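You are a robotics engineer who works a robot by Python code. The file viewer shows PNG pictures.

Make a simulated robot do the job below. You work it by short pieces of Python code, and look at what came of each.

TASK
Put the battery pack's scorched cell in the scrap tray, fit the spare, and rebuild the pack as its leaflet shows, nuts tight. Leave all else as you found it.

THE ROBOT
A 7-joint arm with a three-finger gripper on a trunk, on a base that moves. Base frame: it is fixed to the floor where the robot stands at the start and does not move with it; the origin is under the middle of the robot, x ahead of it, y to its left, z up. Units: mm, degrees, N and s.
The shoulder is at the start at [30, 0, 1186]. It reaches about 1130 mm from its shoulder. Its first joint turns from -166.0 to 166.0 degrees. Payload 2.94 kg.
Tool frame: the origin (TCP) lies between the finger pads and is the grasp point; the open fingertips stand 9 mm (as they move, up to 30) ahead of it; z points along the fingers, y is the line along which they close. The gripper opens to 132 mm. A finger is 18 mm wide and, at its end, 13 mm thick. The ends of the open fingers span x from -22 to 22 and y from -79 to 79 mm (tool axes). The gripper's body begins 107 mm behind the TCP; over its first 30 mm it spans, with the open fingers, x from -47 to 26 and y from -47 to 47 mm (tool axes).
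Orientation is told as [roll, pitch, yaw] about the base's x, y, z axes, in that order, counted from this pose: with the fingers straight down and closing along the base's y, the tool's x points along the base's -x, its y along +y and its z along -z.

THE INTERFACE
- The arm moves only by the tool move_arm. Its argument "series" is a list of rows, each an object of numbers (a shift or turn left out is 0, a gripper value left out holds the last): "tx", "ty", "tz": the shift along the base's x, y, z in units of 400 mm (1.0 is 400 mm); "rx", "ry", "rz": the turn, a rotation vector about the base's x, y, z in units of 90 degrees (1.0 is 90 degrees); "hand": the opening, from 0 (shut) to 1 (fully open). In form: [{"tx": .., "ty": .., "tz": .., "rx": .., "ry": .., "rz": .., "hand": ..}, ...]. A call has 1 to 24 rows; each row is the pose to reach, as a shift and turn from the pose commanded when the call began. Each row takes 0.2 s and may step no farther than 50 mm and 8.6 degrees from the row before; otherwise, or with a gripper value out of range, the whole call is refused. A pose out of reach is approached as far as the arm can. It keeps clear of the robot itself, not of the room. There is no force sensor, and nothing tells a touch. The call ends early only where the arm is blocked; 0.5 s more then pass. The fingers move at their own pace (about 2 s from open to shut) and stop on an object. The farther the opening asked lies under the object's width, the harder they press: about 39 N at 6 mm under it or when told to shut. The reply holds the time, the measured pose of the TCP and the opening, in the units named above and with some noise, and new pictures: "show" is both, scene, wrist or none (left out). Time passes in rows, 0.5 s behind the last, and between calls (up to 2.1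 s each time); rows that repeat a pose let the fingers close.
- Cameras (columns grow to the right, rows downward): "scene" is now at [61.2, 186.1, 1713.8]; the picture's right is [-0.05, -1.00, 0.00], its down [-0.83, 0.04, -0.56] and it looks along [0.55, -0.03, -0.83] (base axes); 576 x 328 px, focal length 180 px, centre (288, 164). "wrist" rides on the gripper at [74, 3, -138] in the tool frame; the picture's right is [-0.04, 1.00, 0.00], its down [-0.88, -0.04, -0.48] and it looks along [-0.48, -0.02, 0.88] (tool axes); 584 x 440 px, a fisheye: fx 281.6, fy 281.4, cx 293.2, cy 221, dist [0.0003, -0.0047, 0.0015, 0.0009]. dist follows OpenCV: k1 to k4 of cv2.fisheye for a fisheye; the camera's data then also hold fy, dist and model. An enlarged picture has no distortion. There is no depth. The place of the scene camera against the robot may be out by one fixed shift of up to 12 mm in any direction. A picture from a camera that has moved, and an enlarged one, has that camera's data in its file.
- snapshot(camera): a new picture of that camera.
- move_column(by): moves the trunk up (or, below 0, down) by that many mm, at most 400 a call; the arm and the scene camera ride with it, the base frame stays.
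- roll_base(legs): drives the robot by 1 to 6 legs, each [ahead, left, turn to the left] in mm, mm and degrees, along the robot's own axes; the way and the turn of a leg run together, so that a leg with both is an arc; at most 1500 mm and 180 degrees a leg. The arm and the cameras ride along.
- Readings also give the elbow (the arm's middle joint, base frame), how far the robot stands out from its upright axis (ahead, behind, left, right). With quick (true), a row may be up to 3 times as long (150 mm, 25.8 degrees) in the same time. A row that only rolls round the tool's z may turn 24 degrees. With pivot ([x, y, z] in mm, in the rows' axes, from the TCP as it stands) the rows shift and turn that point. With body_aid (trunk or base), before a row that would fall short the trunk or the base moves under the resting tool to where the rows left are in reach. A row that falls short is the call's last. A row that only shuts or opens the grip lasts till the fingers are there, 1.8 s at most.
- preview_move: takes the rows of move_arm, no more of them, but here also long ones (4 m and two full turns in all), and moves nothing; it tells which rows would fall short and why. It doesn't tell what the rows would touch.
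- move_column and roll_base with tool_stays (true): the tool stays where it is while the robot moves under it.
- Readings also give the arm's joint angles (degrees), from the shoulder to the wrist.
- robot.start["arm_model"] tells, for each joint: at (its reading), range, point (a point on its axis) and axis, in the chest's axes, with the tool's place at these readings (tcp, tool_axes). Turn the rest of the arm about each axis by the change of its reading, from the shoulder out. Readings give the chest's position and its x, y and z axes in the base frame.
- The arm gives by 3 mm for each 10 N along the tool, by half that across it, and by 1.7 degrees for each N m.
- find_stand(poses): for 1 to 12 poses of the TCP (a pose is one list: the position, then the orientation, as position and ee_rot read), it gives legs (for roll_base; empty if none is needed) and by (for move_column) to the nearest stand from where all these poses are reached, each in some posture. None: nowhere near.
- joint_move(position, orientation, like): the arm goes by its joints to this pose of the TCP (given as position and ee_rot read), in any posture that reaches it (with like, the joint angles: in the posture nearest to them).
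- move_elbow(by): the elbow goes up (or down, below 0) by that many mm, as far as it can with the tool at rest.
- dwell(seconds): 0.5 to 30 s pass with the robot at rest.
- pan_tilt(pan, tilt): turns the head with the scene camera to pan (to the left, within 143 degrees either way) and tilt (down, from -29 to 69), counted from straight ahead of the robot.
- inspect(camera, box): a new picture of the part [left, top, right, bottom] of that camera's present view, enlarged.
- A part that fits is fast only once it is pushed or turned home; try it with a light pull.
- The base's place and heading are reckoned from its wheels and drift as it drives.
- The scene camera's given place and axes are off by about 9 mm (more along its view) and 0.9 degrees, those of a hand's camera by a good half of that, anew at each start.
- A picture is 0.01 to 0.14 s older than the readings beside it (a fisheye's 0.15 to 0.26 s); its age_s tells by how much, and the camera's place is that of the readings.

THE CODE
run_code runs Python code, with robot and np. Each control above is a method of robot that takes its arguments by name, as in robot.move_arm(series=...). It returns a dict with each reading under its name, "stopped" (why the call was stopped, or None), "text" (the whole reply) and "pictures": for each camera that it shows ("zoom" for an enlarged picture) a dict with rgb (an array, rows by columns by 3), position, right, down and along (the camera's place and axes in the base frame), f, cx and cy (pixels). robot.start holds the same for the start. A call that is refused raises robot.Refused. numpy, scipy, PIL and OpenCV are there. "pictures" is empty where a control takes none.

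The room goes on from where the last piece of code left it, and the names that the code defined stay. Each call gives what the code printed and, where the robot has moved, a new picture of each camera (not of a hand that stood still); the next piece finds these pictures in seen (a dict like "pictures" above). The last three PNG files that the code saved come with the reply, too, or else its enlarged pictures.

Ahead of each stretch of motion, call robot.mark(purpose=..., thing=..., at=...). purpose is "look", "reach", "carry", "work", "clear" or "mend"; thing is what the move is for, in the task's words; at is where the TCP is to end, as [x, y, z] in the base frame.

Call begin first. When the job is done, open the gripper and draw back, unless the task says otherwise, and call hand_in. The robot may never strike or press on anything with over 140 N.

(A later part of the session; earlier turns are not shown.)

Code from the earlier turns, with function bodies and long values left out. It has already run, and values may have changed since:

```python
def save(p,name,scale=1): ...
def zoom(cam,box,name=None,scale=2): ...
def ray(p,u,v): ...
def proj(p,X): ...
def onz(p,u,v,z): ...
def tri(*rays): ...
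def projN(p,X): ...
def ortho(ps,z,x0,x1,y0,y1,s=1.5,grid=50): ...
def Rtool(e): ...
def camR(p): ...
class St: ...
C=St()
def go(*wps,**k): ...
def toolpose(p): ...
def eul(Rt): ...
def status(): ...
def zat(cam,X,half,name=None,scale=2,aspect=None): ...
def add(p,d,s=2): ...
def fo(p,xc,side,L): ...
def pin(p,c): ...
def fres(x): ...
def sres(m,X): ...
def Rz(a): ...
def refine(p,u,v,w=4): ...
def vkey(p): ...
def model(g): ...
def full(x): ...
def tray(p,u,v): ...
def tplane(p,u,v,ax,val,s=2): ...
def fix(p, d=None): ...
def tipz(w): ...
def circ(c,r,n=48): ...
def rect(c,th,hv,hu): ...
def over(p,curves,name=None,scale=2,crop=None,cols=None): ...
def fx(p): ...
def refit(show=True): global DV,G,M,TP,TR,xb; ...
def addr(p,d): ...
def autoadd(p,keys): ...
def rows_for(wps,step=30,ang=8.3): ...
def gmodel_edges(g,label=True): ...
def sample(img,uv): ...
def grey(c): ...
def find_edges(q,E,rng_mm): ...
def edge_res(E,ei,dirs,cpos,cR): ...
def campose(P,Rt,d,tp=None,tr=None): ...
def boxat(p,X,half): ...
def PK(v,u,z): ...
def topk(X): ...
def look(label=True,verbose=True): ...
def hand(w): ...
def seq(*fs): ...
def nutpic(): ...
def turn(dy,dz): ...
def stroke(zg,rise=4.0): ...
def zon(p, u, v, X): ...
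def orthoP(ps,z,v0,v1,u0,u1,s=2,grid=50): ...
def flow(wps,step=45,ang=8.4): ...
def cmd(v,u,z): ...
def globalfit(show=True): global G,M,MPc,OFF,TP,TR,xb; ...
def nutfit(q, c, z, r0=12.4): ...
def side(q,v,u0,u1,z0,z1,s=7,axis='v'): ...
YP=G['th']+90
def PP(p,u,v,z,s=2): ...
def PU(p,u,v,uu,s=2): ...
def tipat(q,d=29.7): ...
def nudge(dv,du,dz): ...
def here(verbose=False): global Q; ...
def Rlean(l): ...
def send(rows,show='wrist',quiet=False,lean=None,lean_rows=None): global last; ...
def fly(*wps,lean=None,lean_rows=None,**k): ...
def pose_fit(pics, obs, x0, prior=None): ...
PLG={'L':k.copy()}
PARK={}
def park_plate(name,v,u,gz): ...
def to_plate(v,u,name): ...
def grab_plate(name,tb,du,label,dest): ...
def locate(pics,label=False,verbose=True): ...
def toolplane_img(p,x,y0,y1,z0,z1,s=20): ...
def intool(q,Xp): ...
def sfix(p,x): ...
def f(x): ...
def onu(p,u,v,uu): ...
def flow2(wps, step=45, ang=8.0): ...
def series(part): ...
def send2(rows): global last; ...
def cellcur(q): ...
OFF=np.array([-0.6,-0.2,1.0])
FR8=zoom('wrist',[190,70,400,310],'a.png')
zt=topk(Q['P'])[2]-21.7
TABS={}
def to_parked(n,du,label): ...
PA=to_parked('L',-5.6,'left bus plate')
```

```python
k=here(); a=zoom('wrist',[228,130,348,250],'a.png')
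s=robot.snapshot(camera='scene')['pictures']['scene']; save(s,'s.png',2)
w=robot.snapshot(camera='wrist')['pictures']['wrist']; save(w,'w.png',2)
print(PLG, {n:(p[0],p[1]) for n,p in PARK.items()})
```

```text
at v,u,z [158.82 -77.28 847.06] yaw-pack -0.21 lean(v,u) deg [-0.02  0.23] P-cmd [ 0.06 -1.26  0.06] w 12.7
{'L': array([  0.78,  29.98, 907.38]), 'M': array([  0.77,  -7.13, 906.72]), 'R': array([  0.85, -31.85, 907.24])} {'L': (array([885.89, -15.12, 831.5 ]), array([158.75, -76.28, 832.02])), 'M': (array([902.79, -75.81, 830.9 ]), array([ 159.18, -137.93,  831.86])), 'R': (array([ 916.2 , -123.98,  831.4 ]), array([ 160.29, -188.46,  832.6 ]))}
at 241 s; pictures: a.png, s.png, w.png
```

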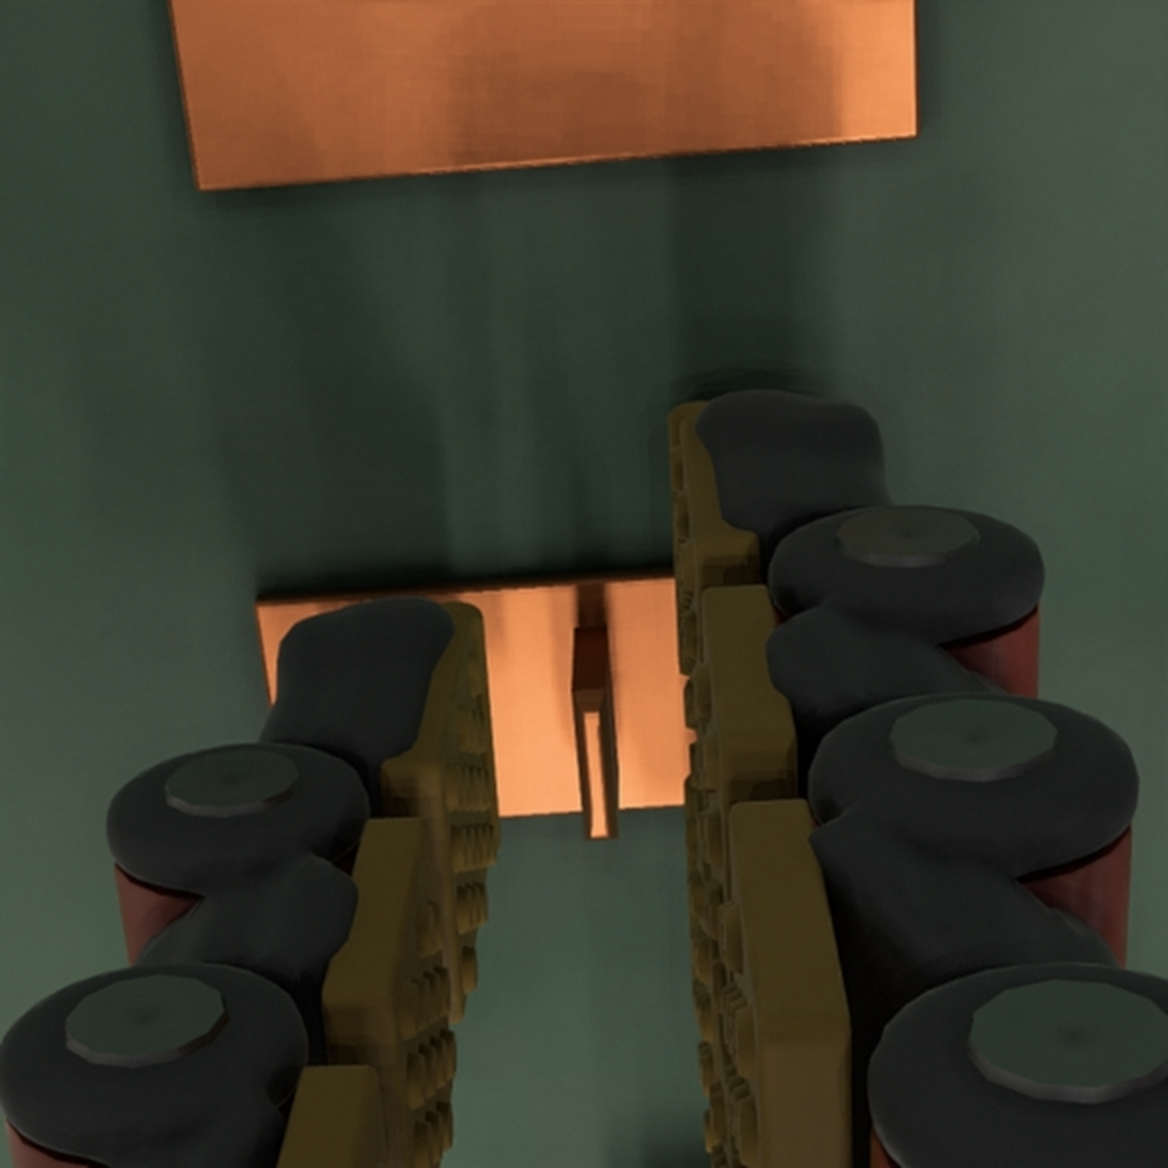

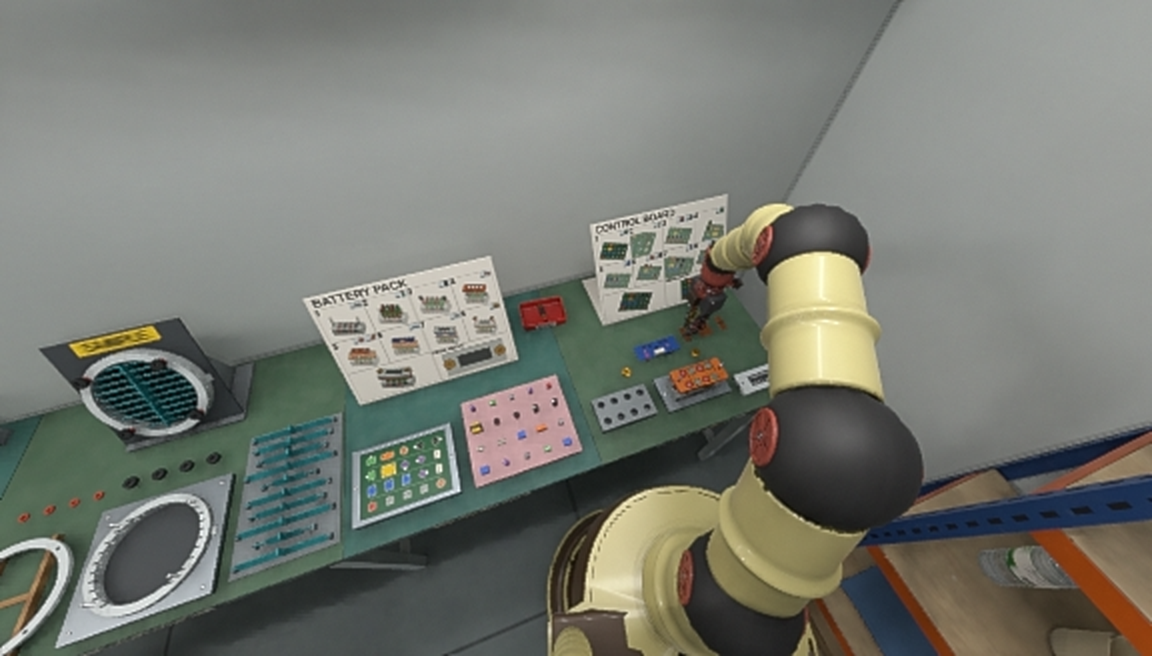

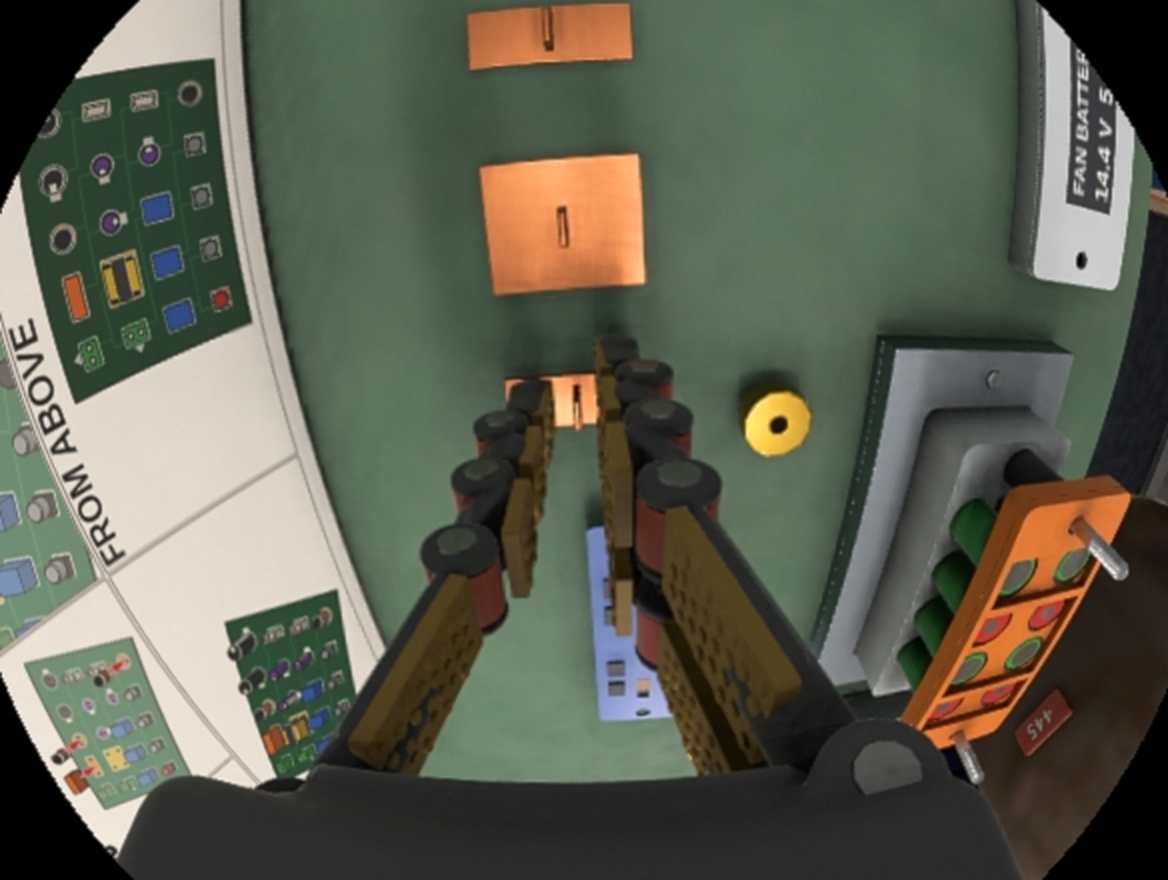

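```python
k=topk(Q['P']); tb=(158.64,-70.78); du=-5.7
fly((nudge(tb[0]-k[0],tb[1]+du-k[1],-3),None,None),(nudge(tb[0]-k[0],tb[1]+du-k[1],832.2-k[2]),None,None,7))
send(hand(0),quiet=True); k=here(); GL=k.copy(); a=zoom('wrist',[228,130,348,250],'a.png'); PA0=a
```

```text
t 241.9 cmd [884.91 -15.65 832.14] 105.56 13 | cam-tool [883.95 -16.01 832.38] [  0.16  -0.22 105.32] | read [885.1, -16.6, 831.2] [0.2, -0.3, 105.4] w 12.7 j [17.3, 29.0, 48.3, 63.2, 0.3, 39.4, -123.2] chest z 1192.1
at v,u,z [158.41 -76.12 831.79] yaw-pack -0.2 lean(v,u) deg [0.34 0.14] P-cmd [-0.25 -0.97 -0.35] w 2.3
at 243 s; pictures: scene, wrist, a.png
```

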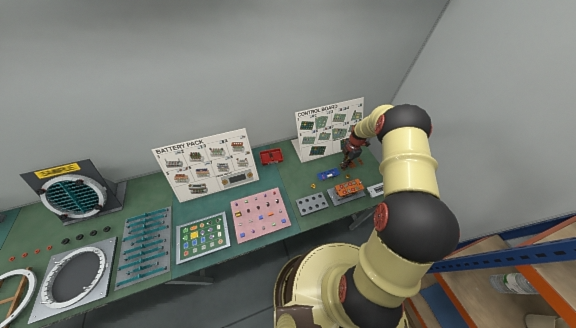

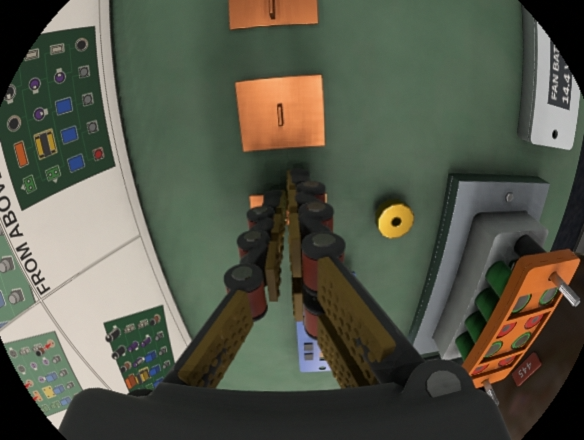

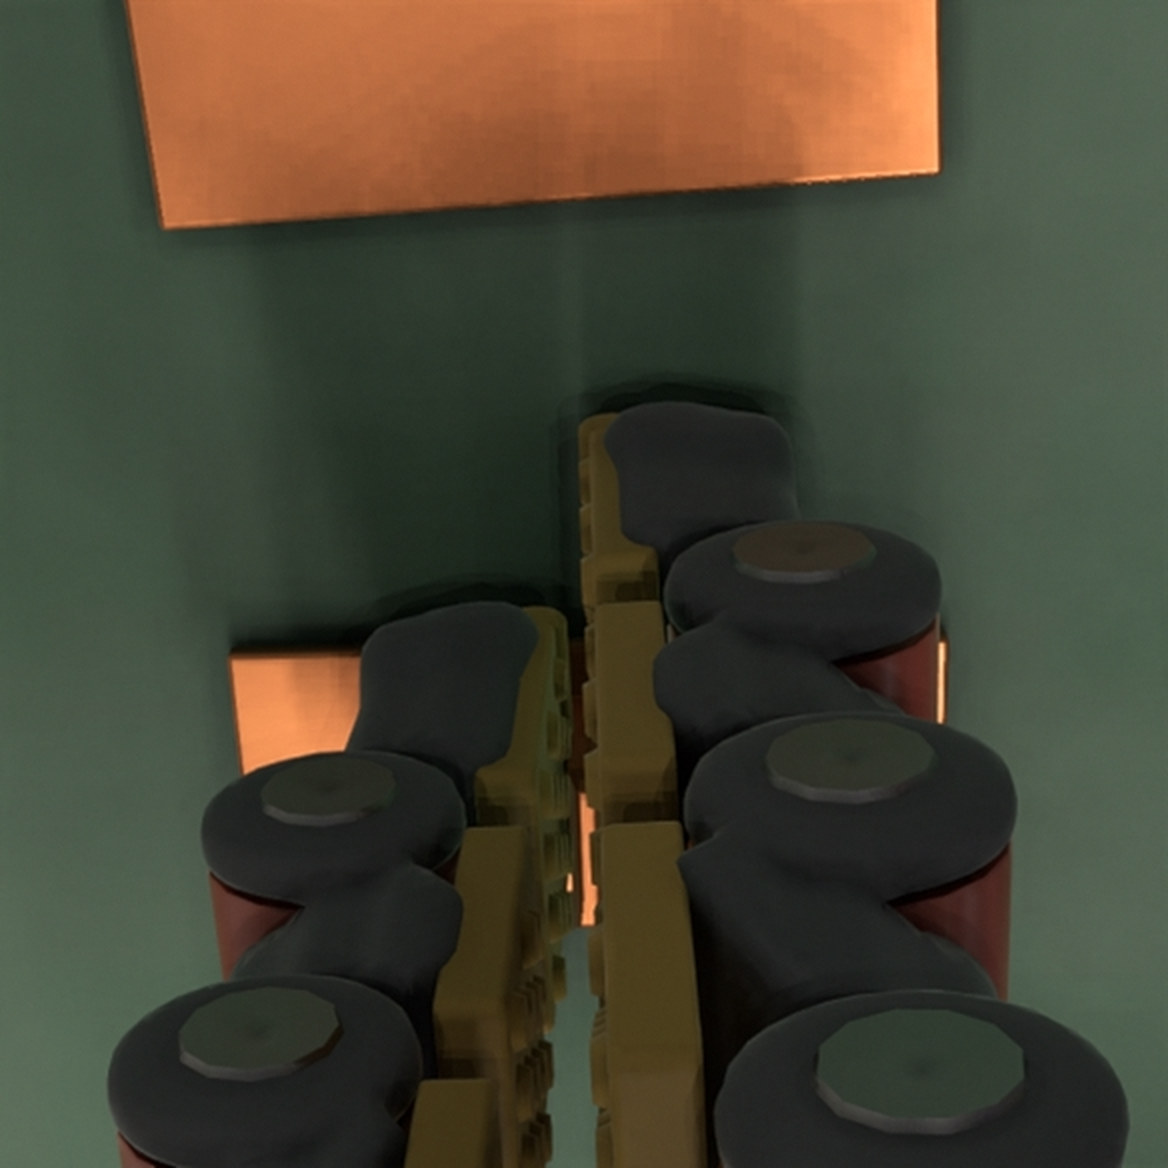

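```python
c1,c2=PP(PA0,231,655,800.5),PP(PA0,946,637,800.5); print(c1,c2,(c1+c2)/2-GL,np.degrees(np.arctan2(c1[1]-c2[1],c1[0]-c2[0])))
robot.mark(purpose='carry',thing='left bus plate',at=list(PK(-0.5,31,907.3)))
fly((nudge(0,0,6),None,None,4),(nudge(0,0,40),None,None,18),(cmd(135,-62,925),None,None),(cmd(70,-5,948),None,None),(cmd(5,29,946),None,None),(cmd(-0.5,30.6,935),None,None,16),(cmd(-0.5,30.6,917),None,None,10))
k=here(); a=zoom('wrist',[228,130,348,250],'a.png'); PA1=a
```

```text
[182.79 -80.97 800.5 ] [133.89 -79.88 800.5 ] [ -0.07  -4.3  -31.29] -1.2763427944502685
t 246.0 cmd [703.55  43.76 916.  ] 105.56 0 | cam-tool [700.87  44.82 915.9 ] [  0.18  -0.16 105.36] | read [703.2, 43.5, 915.9] [0.1, -0.1, 105.3] w 2.3 j [17.0, -3.7, 56.7, 95.5, 0.3, 31.5, -123.0] chest z 1192.0
at v,u,z [ -0.62  30.66 917.37] yaw-pack -0.23 lean(v,u) deg [-0.15  0.23] P-cmd [-0.73 -0.18  1.37] w 2.3
at 246 s; pictures: scene, wrist, a.png
```

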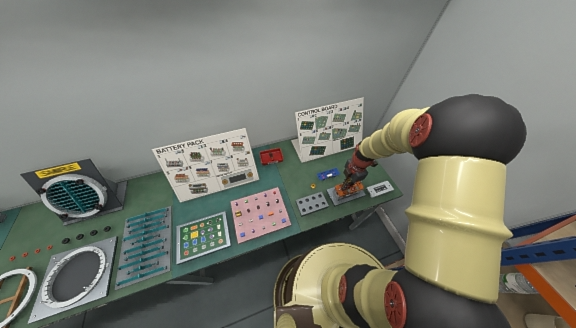

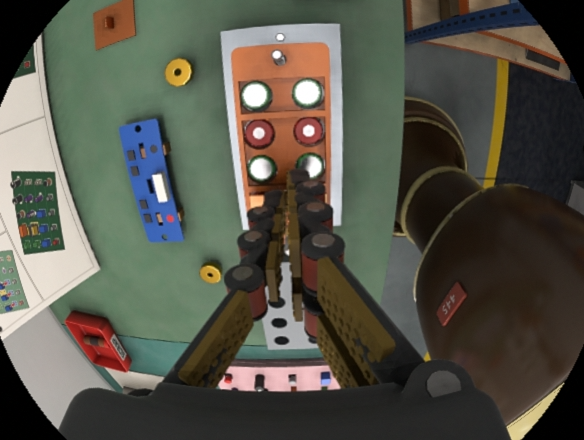

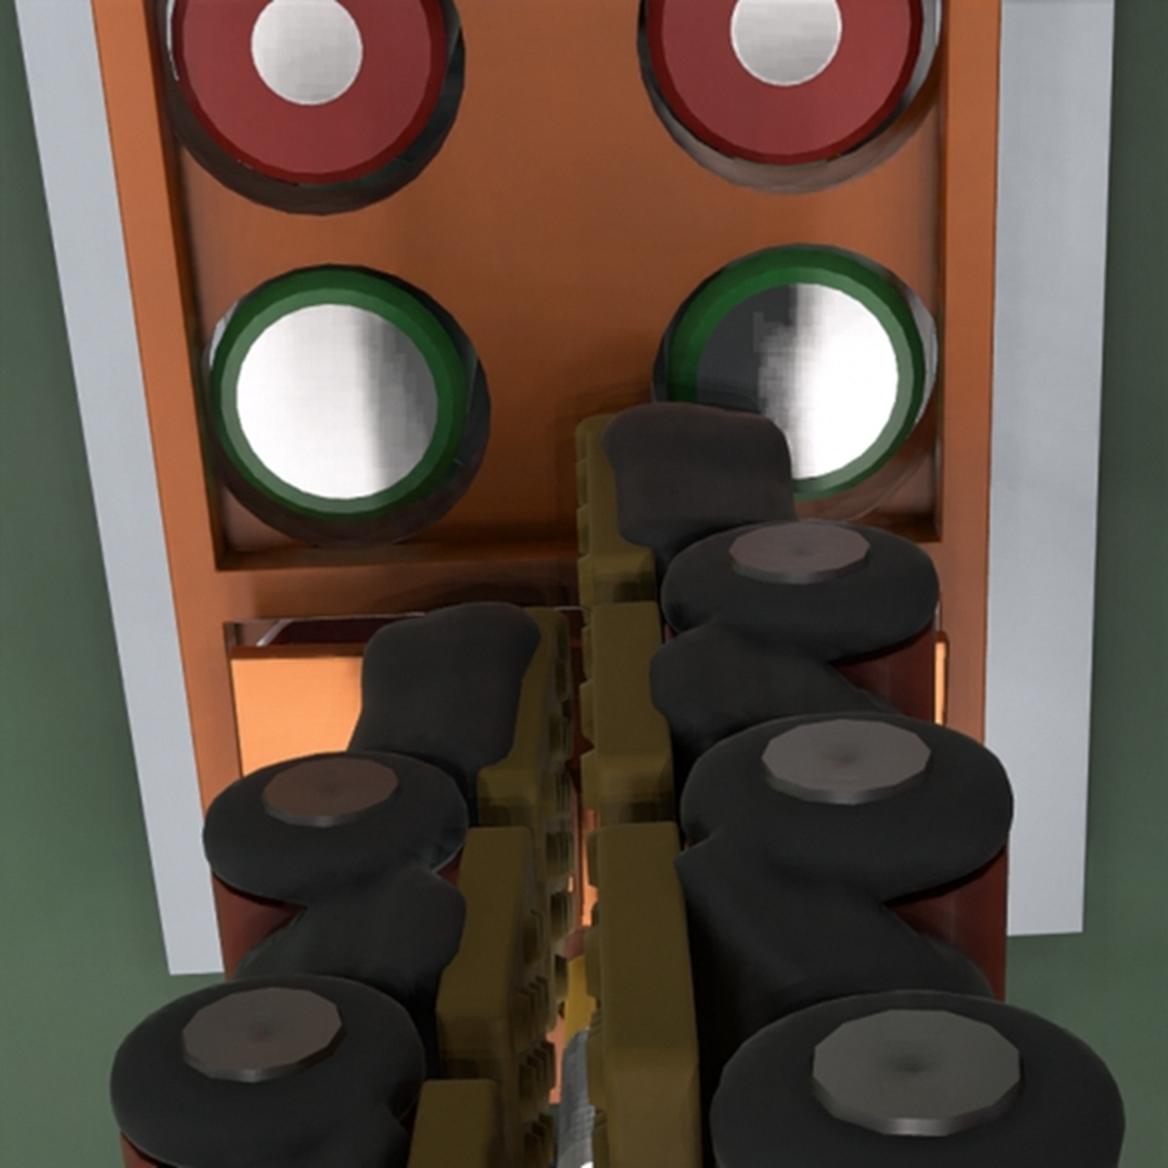

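```python
z=k[2]-31.3
c1,c2=PP(PA1,231,657,z),PP(PA1,946,641,z); print('plate',c1,c2,(c1+c2)/2,np.degrees(np.arctan2(c1[1]-c2[1],c1[0]-c2[0])))
p1=PP(PA1,224,622,877.8); m1=PP(PA1,217,570,877.8); m2=PP(PA1,941,541,877.8); print('pocket',p1,m1,m2,(m1+m2)/2,np.degrees(np.arctan2(m1[1]-m2[1],m1[0]-m2[0])))
b=zoom('wrist',[240,180,280,220],'b.png'); c=zoom('wrist',[305,175,345,215],'c.png')
```

```text
plate [ 23.46  25.9  886.07] [-25.44  27.34 886.07] [ -0.99  26.62 886.07] -1.692563056351423
pocket [ 25.17  26.66 877.8 ] [ 25.16  22.69 877.8 ] [-25.96  23.26 877.8 ] [ -0.4   22.98 877.8 ] -0.633983717318805
at 246 s; pictures: b.png, c.png
```

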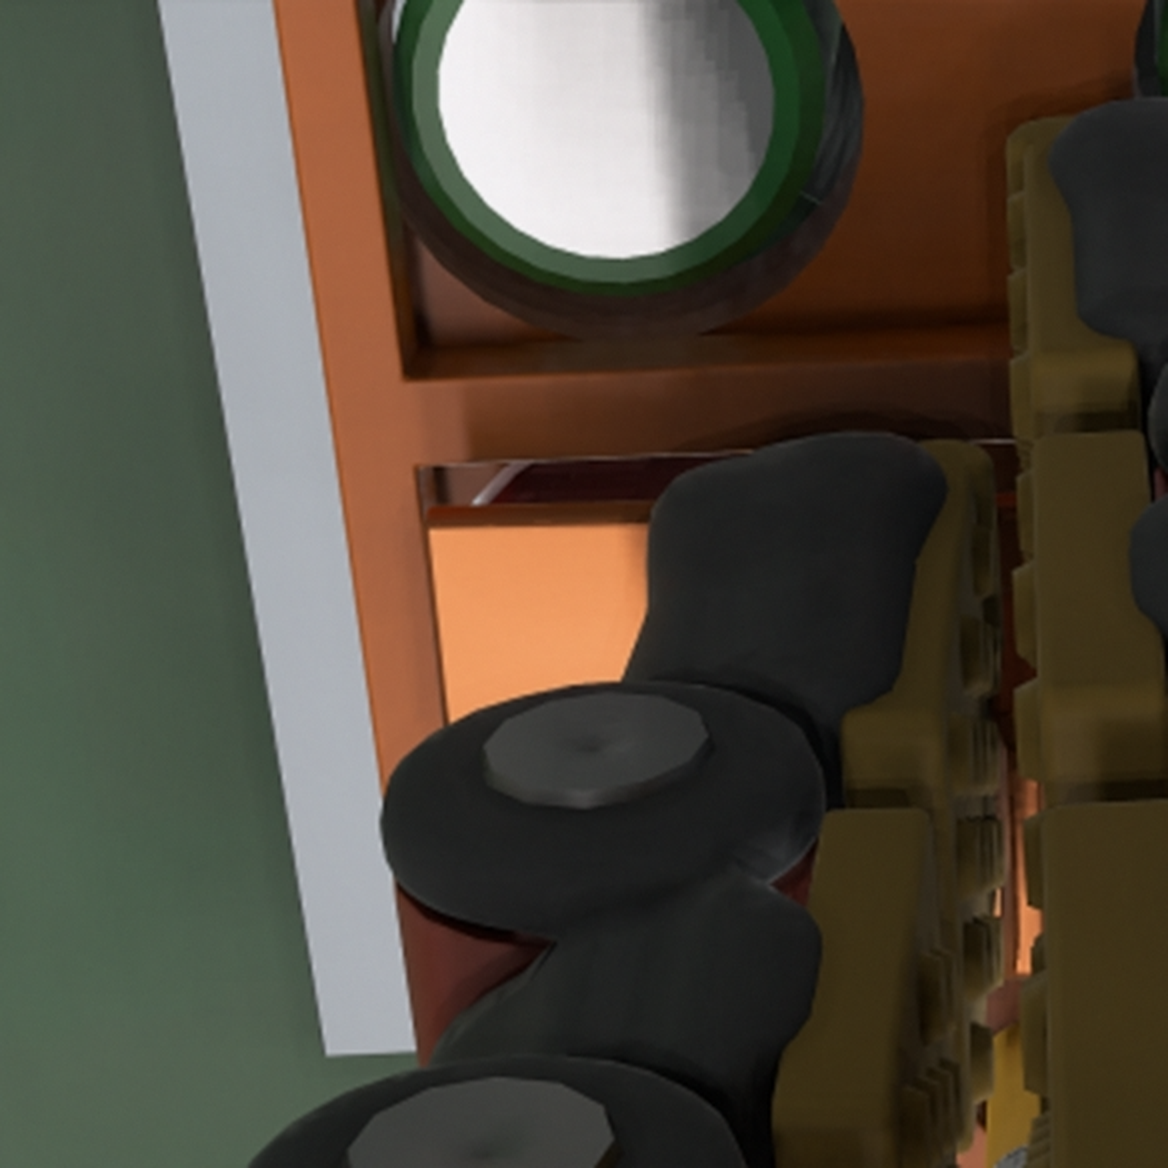

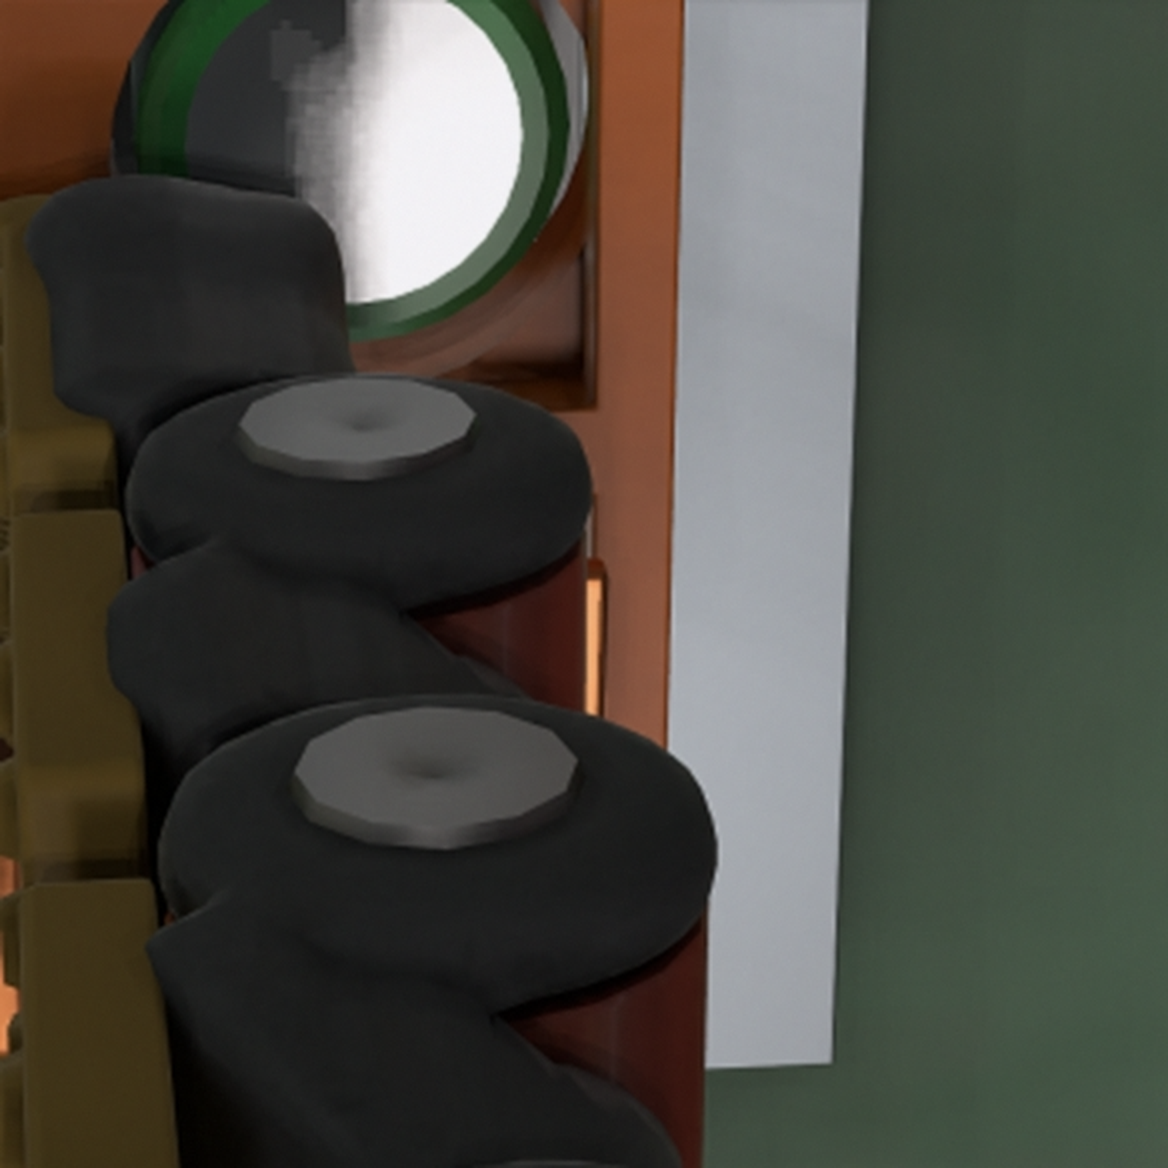

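```python
fly((nudge(0.65,1.2,-3),YP+1.0,None,3),(nudge(0.65,1.2,-5.8),YP+1.0,None,3))
k=here(); PA2=zoom('wrist',[228,130,348,250],'a.png')
z=k[2]-31.3
c1,c2=PP(PA2,231,657,z),PP(PA2,946,641,z); print('plate',c1,c2,(c1+c2)/2,np.degrees(np.arctan2(c1[1]-c2[1],c1[0]-c2[0])))
```

```text
t 247.0 cmd [703.85  45.1  910.2 ] 106.56 0 | cam-tool [702.21  45.23 911.01] [ -0.26  -0.08 106.27] | read [704.2, 46.9, 911.3] [-0.2, -0.1, 106.3] w 2.3 j [16.8, -3.4, 57.1, 95.5, 0.4, 30.5, -123.9] chest z 1192.0
at v,u,z [  0.71  32.44 911.54] yaw-pack 0.75 lean(v,u) deg [0.24 0.03] P-cmd [-0.23  0.56  1.34] w 2.3
plate [ 25.12  28.06 880.24] [-23.81  28.53 880.24] [  0.65  28.29 880.24] -0.5469739981601709
at 247 s; pictures: scene, wrist, a.png
```

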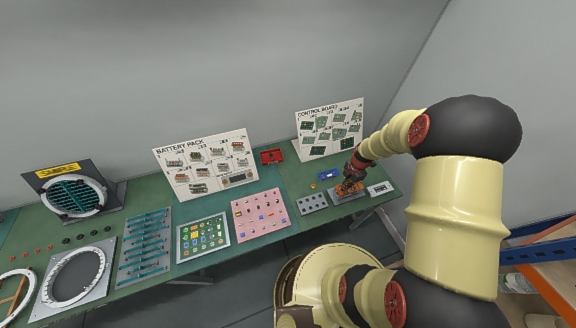

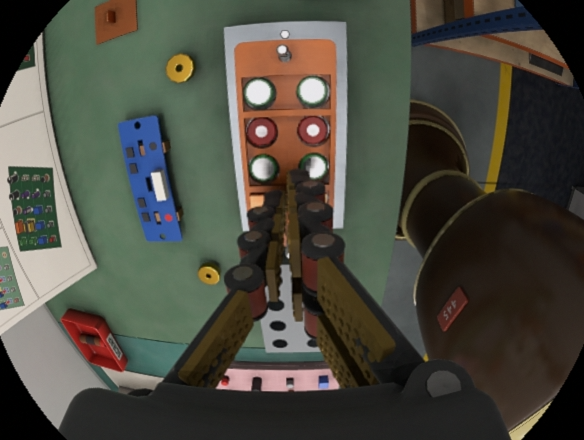

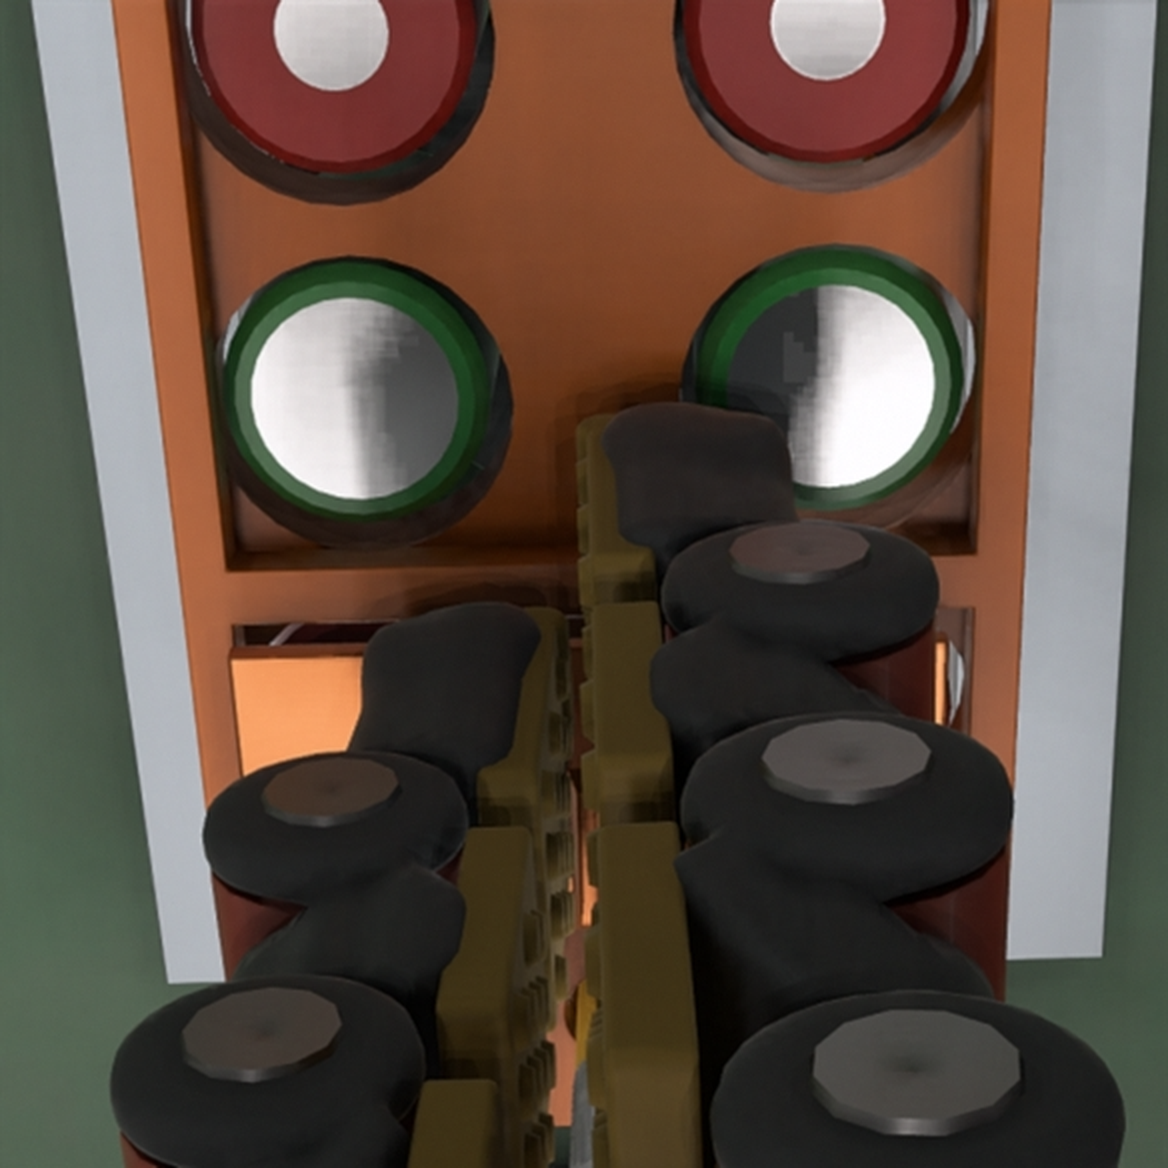

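```python
print(PP(PA2,232,625,877.8),PP(PA2,974,607,877.8))
fly((nudge(-0.9,-0.4,-0.3),None,None,1),(nudge(-0.9,-0.4,-4.5),None,None,2))
k=here(); PA3=zoom('wrist',[228,130,348,250],'a.png')
```

```text
[ 25.25  26.7  877.8 ] [-25.95  27.09 877.8 ]
t 248.5 cmd [703.09  44.47 905.7 ] 106.56 0 | cam-tool [701.73  43.59 907.66] [ -0.18  -0.04 106.29] | read [702.9, 45.7, 907.8] [-0.2, -0.2, 106.3] w 2.3 j [17.0, -3.9, 58.6, 94.4, 0.6, 30.6, -124.3] chest z 1192.1
at v,u,z [ -0.33  31.92 907.81] yaw-pack 0.76 lean(v,u) deg [0.21 0.05] P-cmd [-0.33  0.42  2.11] w 2.3
at 249 s; pictures: scene, wrist, a.png
```

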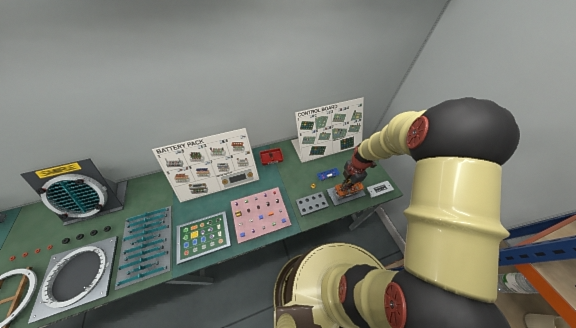

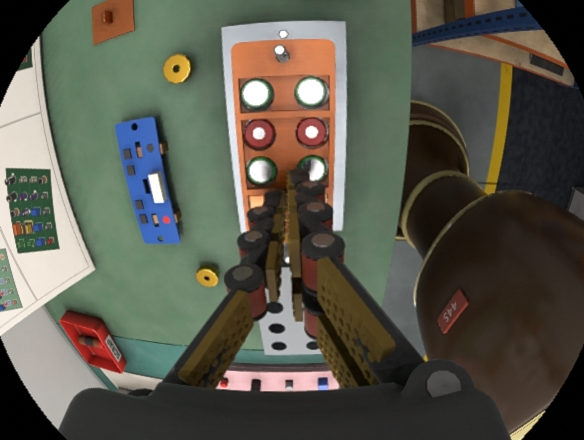

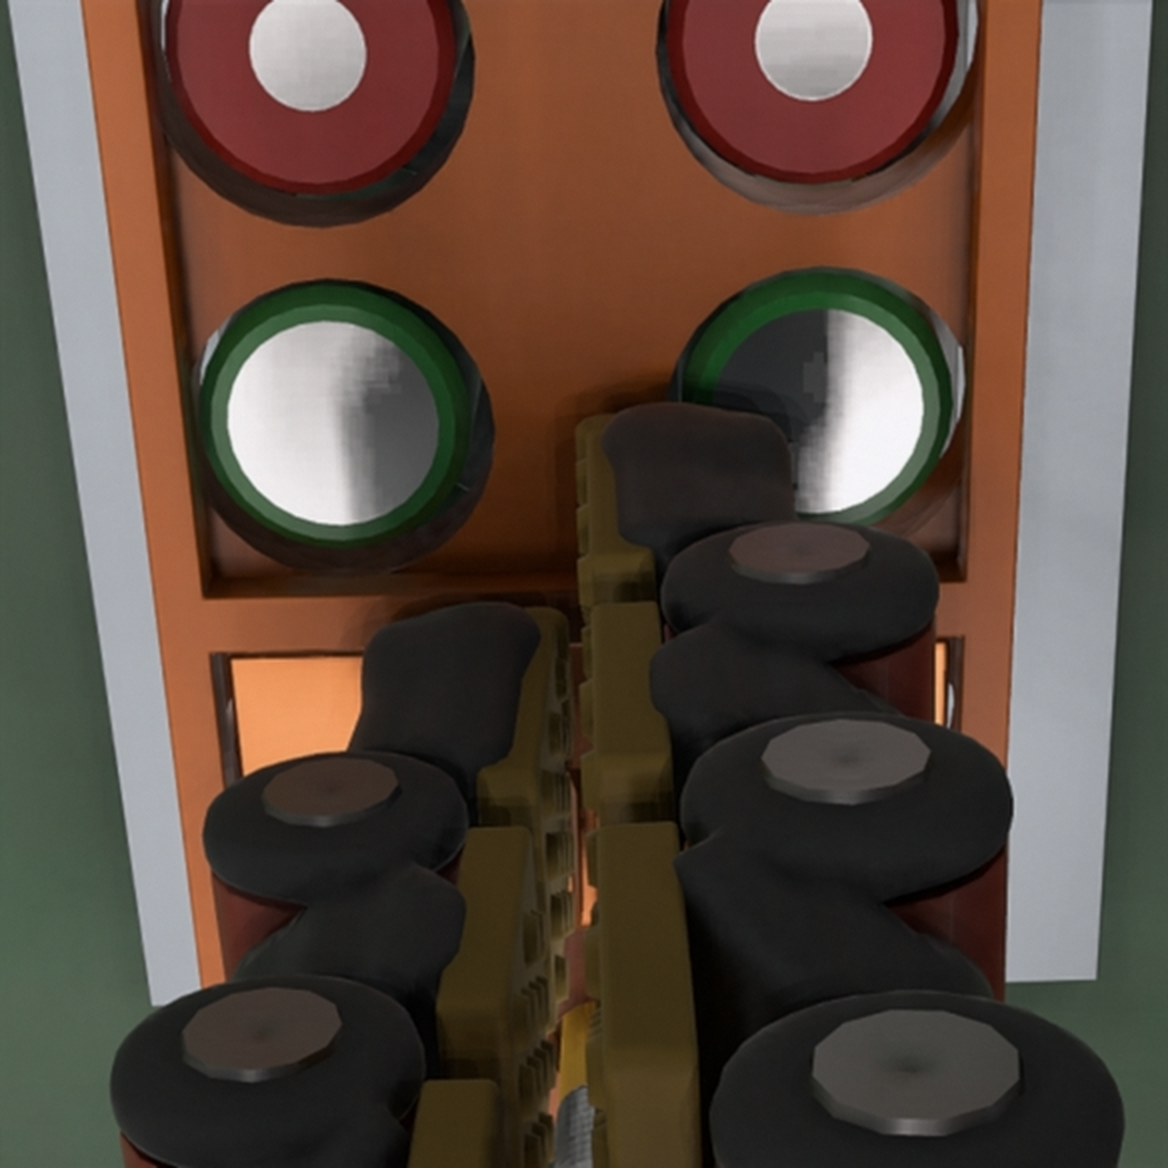

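```python
robot.mark(purpose='clear',thing='left bus plate',at=list(C.p+[0,0,35]))
send(hand(13),quiet=True); k=here(); PA4=zoom('wrist',[228,130,348,250],'b.png')
PA=to_parked('M',-5.7,'middle bus plate')
```

```text
at v,u,z [  0.2   31.38 907.25] yaw-pack 0.79 lean(v,u) deg [ 0.08 -0.23] P-cmd [0.32 0.04 1.55] w 12.8
t 252.2 cmd [902.22 -74.81 847.  ] 105.56 13 | cam-tool [901.31 -73.64 848.24] [  0.13  -0.19 105.25] | read [903.1, -74.2, 847.6] [-0.1, -0.1, 105.3] w 12.8 j [21.5, 32.7, 44.5, 58.6, 0.2, 44.0, -127.4] chest z 1189.4
at v,u,z [ 160.37 -136.88  847.11] yaw-pack -0.19 lean(v,u) deg [-0.01  0.15] P-cmd [0.63 0.17 0.11] w 12.8
at 252 s; pictures: scene, wrist, b.png, a.png
```

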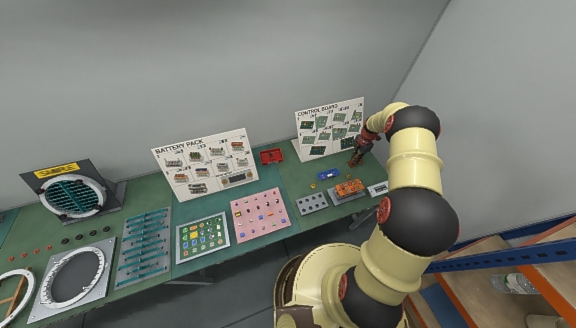

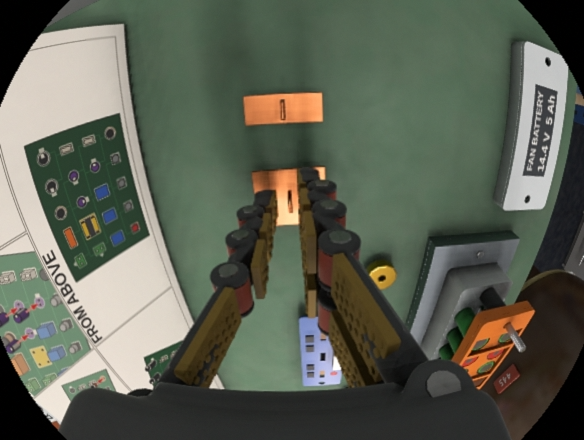

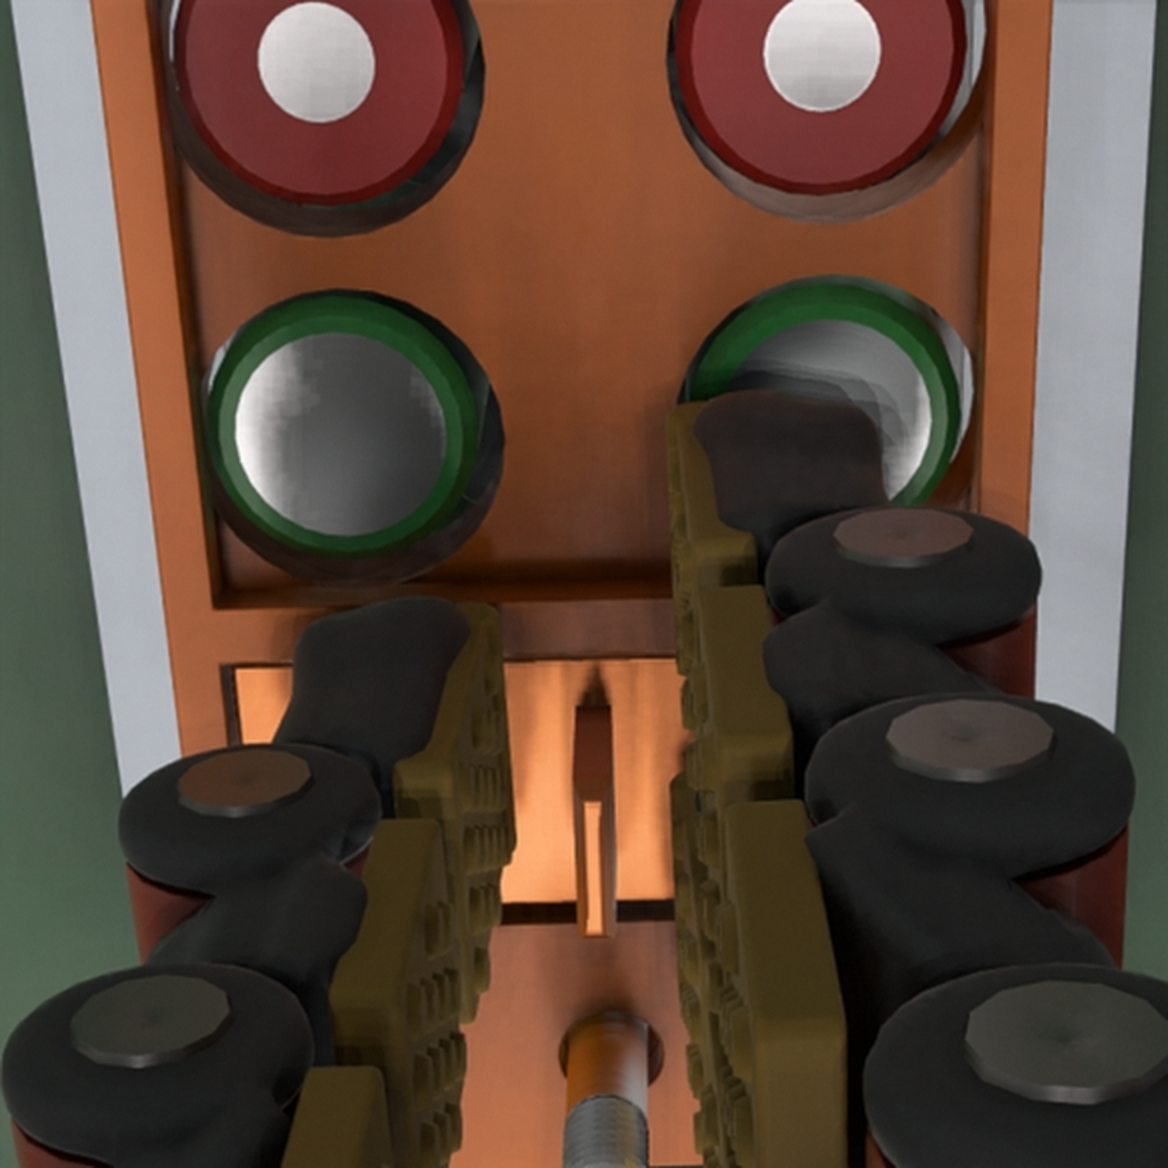

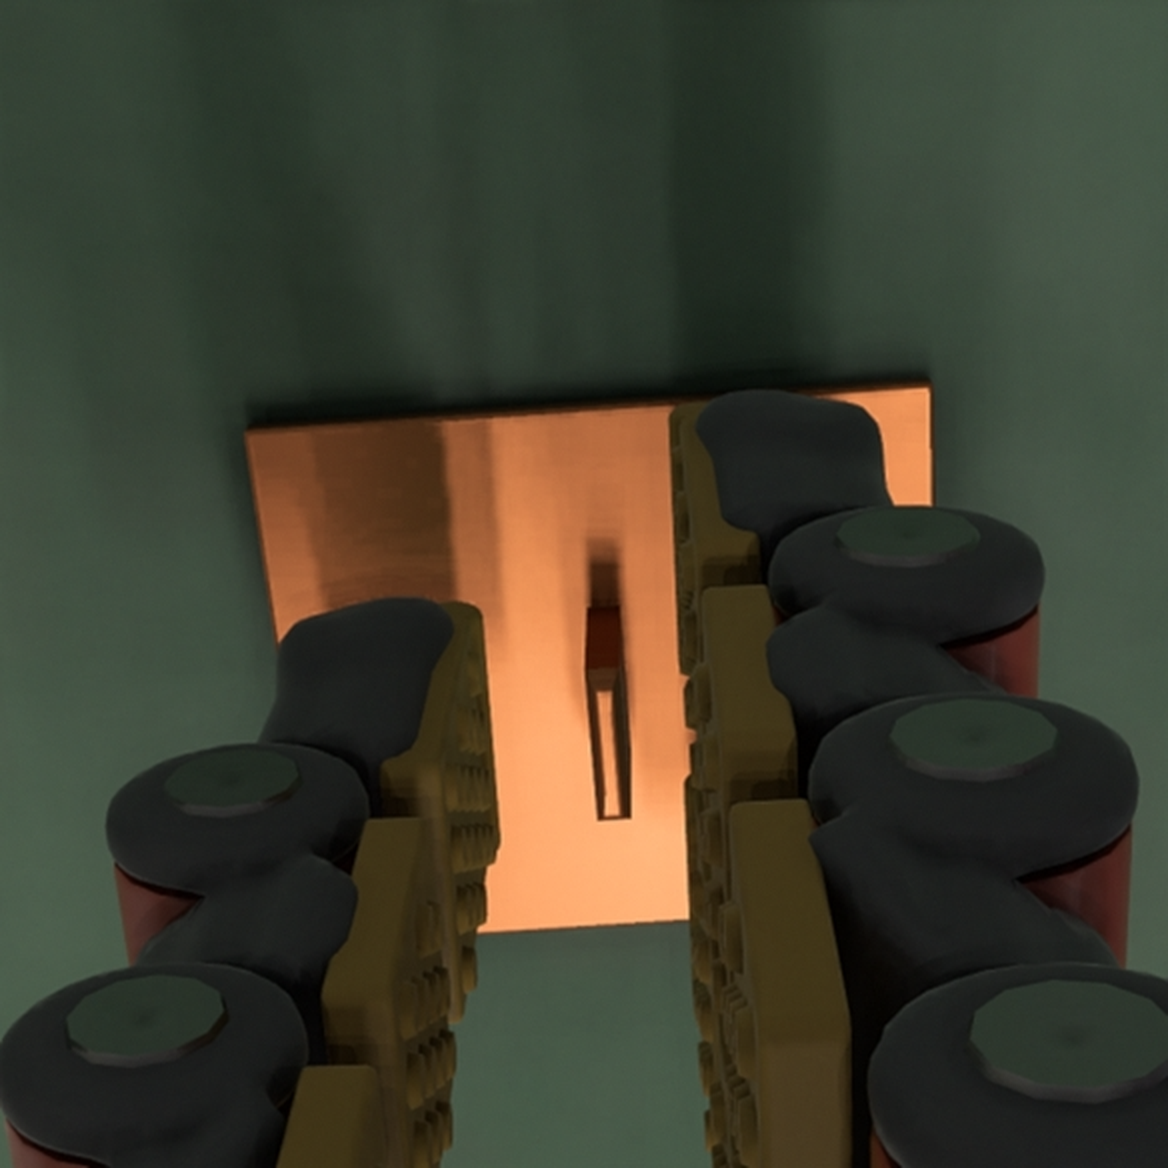

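```python
print('L tab',PP(PA4,593,802,888.7),PP(PA4,595,932,888.7))
t1,t2=PP(PA,604,690,813.7),PP(PA,613,816,813.7); tb=(t1+t2)/2; print(t1,t2,tb)
c1,c2=PP(PA,246,434,800.5),PP(PA,929,387,800.5); print(c1,c2,(c1+c2)/2,np.degrees(np.arctan2(c1[1]-c2[1],c1[0]-c2[0])))
k=topk(Q['P']); du=-6.0
fly((nudge(tb[0]-k[0],tb[1]+du-k[1],-3),None,None),(nudge(tb[0]-k[0],tb[1]+du-k[1],832.2-k[2]),None,None,7))
send(hand(0),quiet=True); k=here(); GL=k.copy(); PA0=zoom('wrist',[228,130,348,250],'a.png')
```

```text
L tab [ -0.27  32.53 888.7 ] [  0.01  42.19 888.7 ]
[ 159.25 -136.91  813.7 ] [ 159.17 -127.05  813.7 ] [ 159.21 -131.98  813.7 ]
[ 184.2 -152.4  800.5] [ 135.29 -153.33  800.5 ] [ 159.75 -152.86  800.5 ] 1.0932615680386477
t 253.8 cmd [901.4  -76.18 832.09] 105.56 13 | cam-tool [900.16 -76.64 831.27] [  0.02  -0.13 105.37] | read [901.1, -75.9, 832.2] [-0.1, -0.1, 105.3] w 12.8 j [21.8, 34.0, 44.8, 58.1, 0.2, 42.9, -127.7] chest z 1189.4
at v,u,z [ 157.78 -138.86  832.04] yaw-pack -0.22 lean(v,u) deg [0.07 0.41] P-cmd [-0.52 -1.06 -0.04] w 2.3
at 255 s; pictures: scene, wrist, a.png
```

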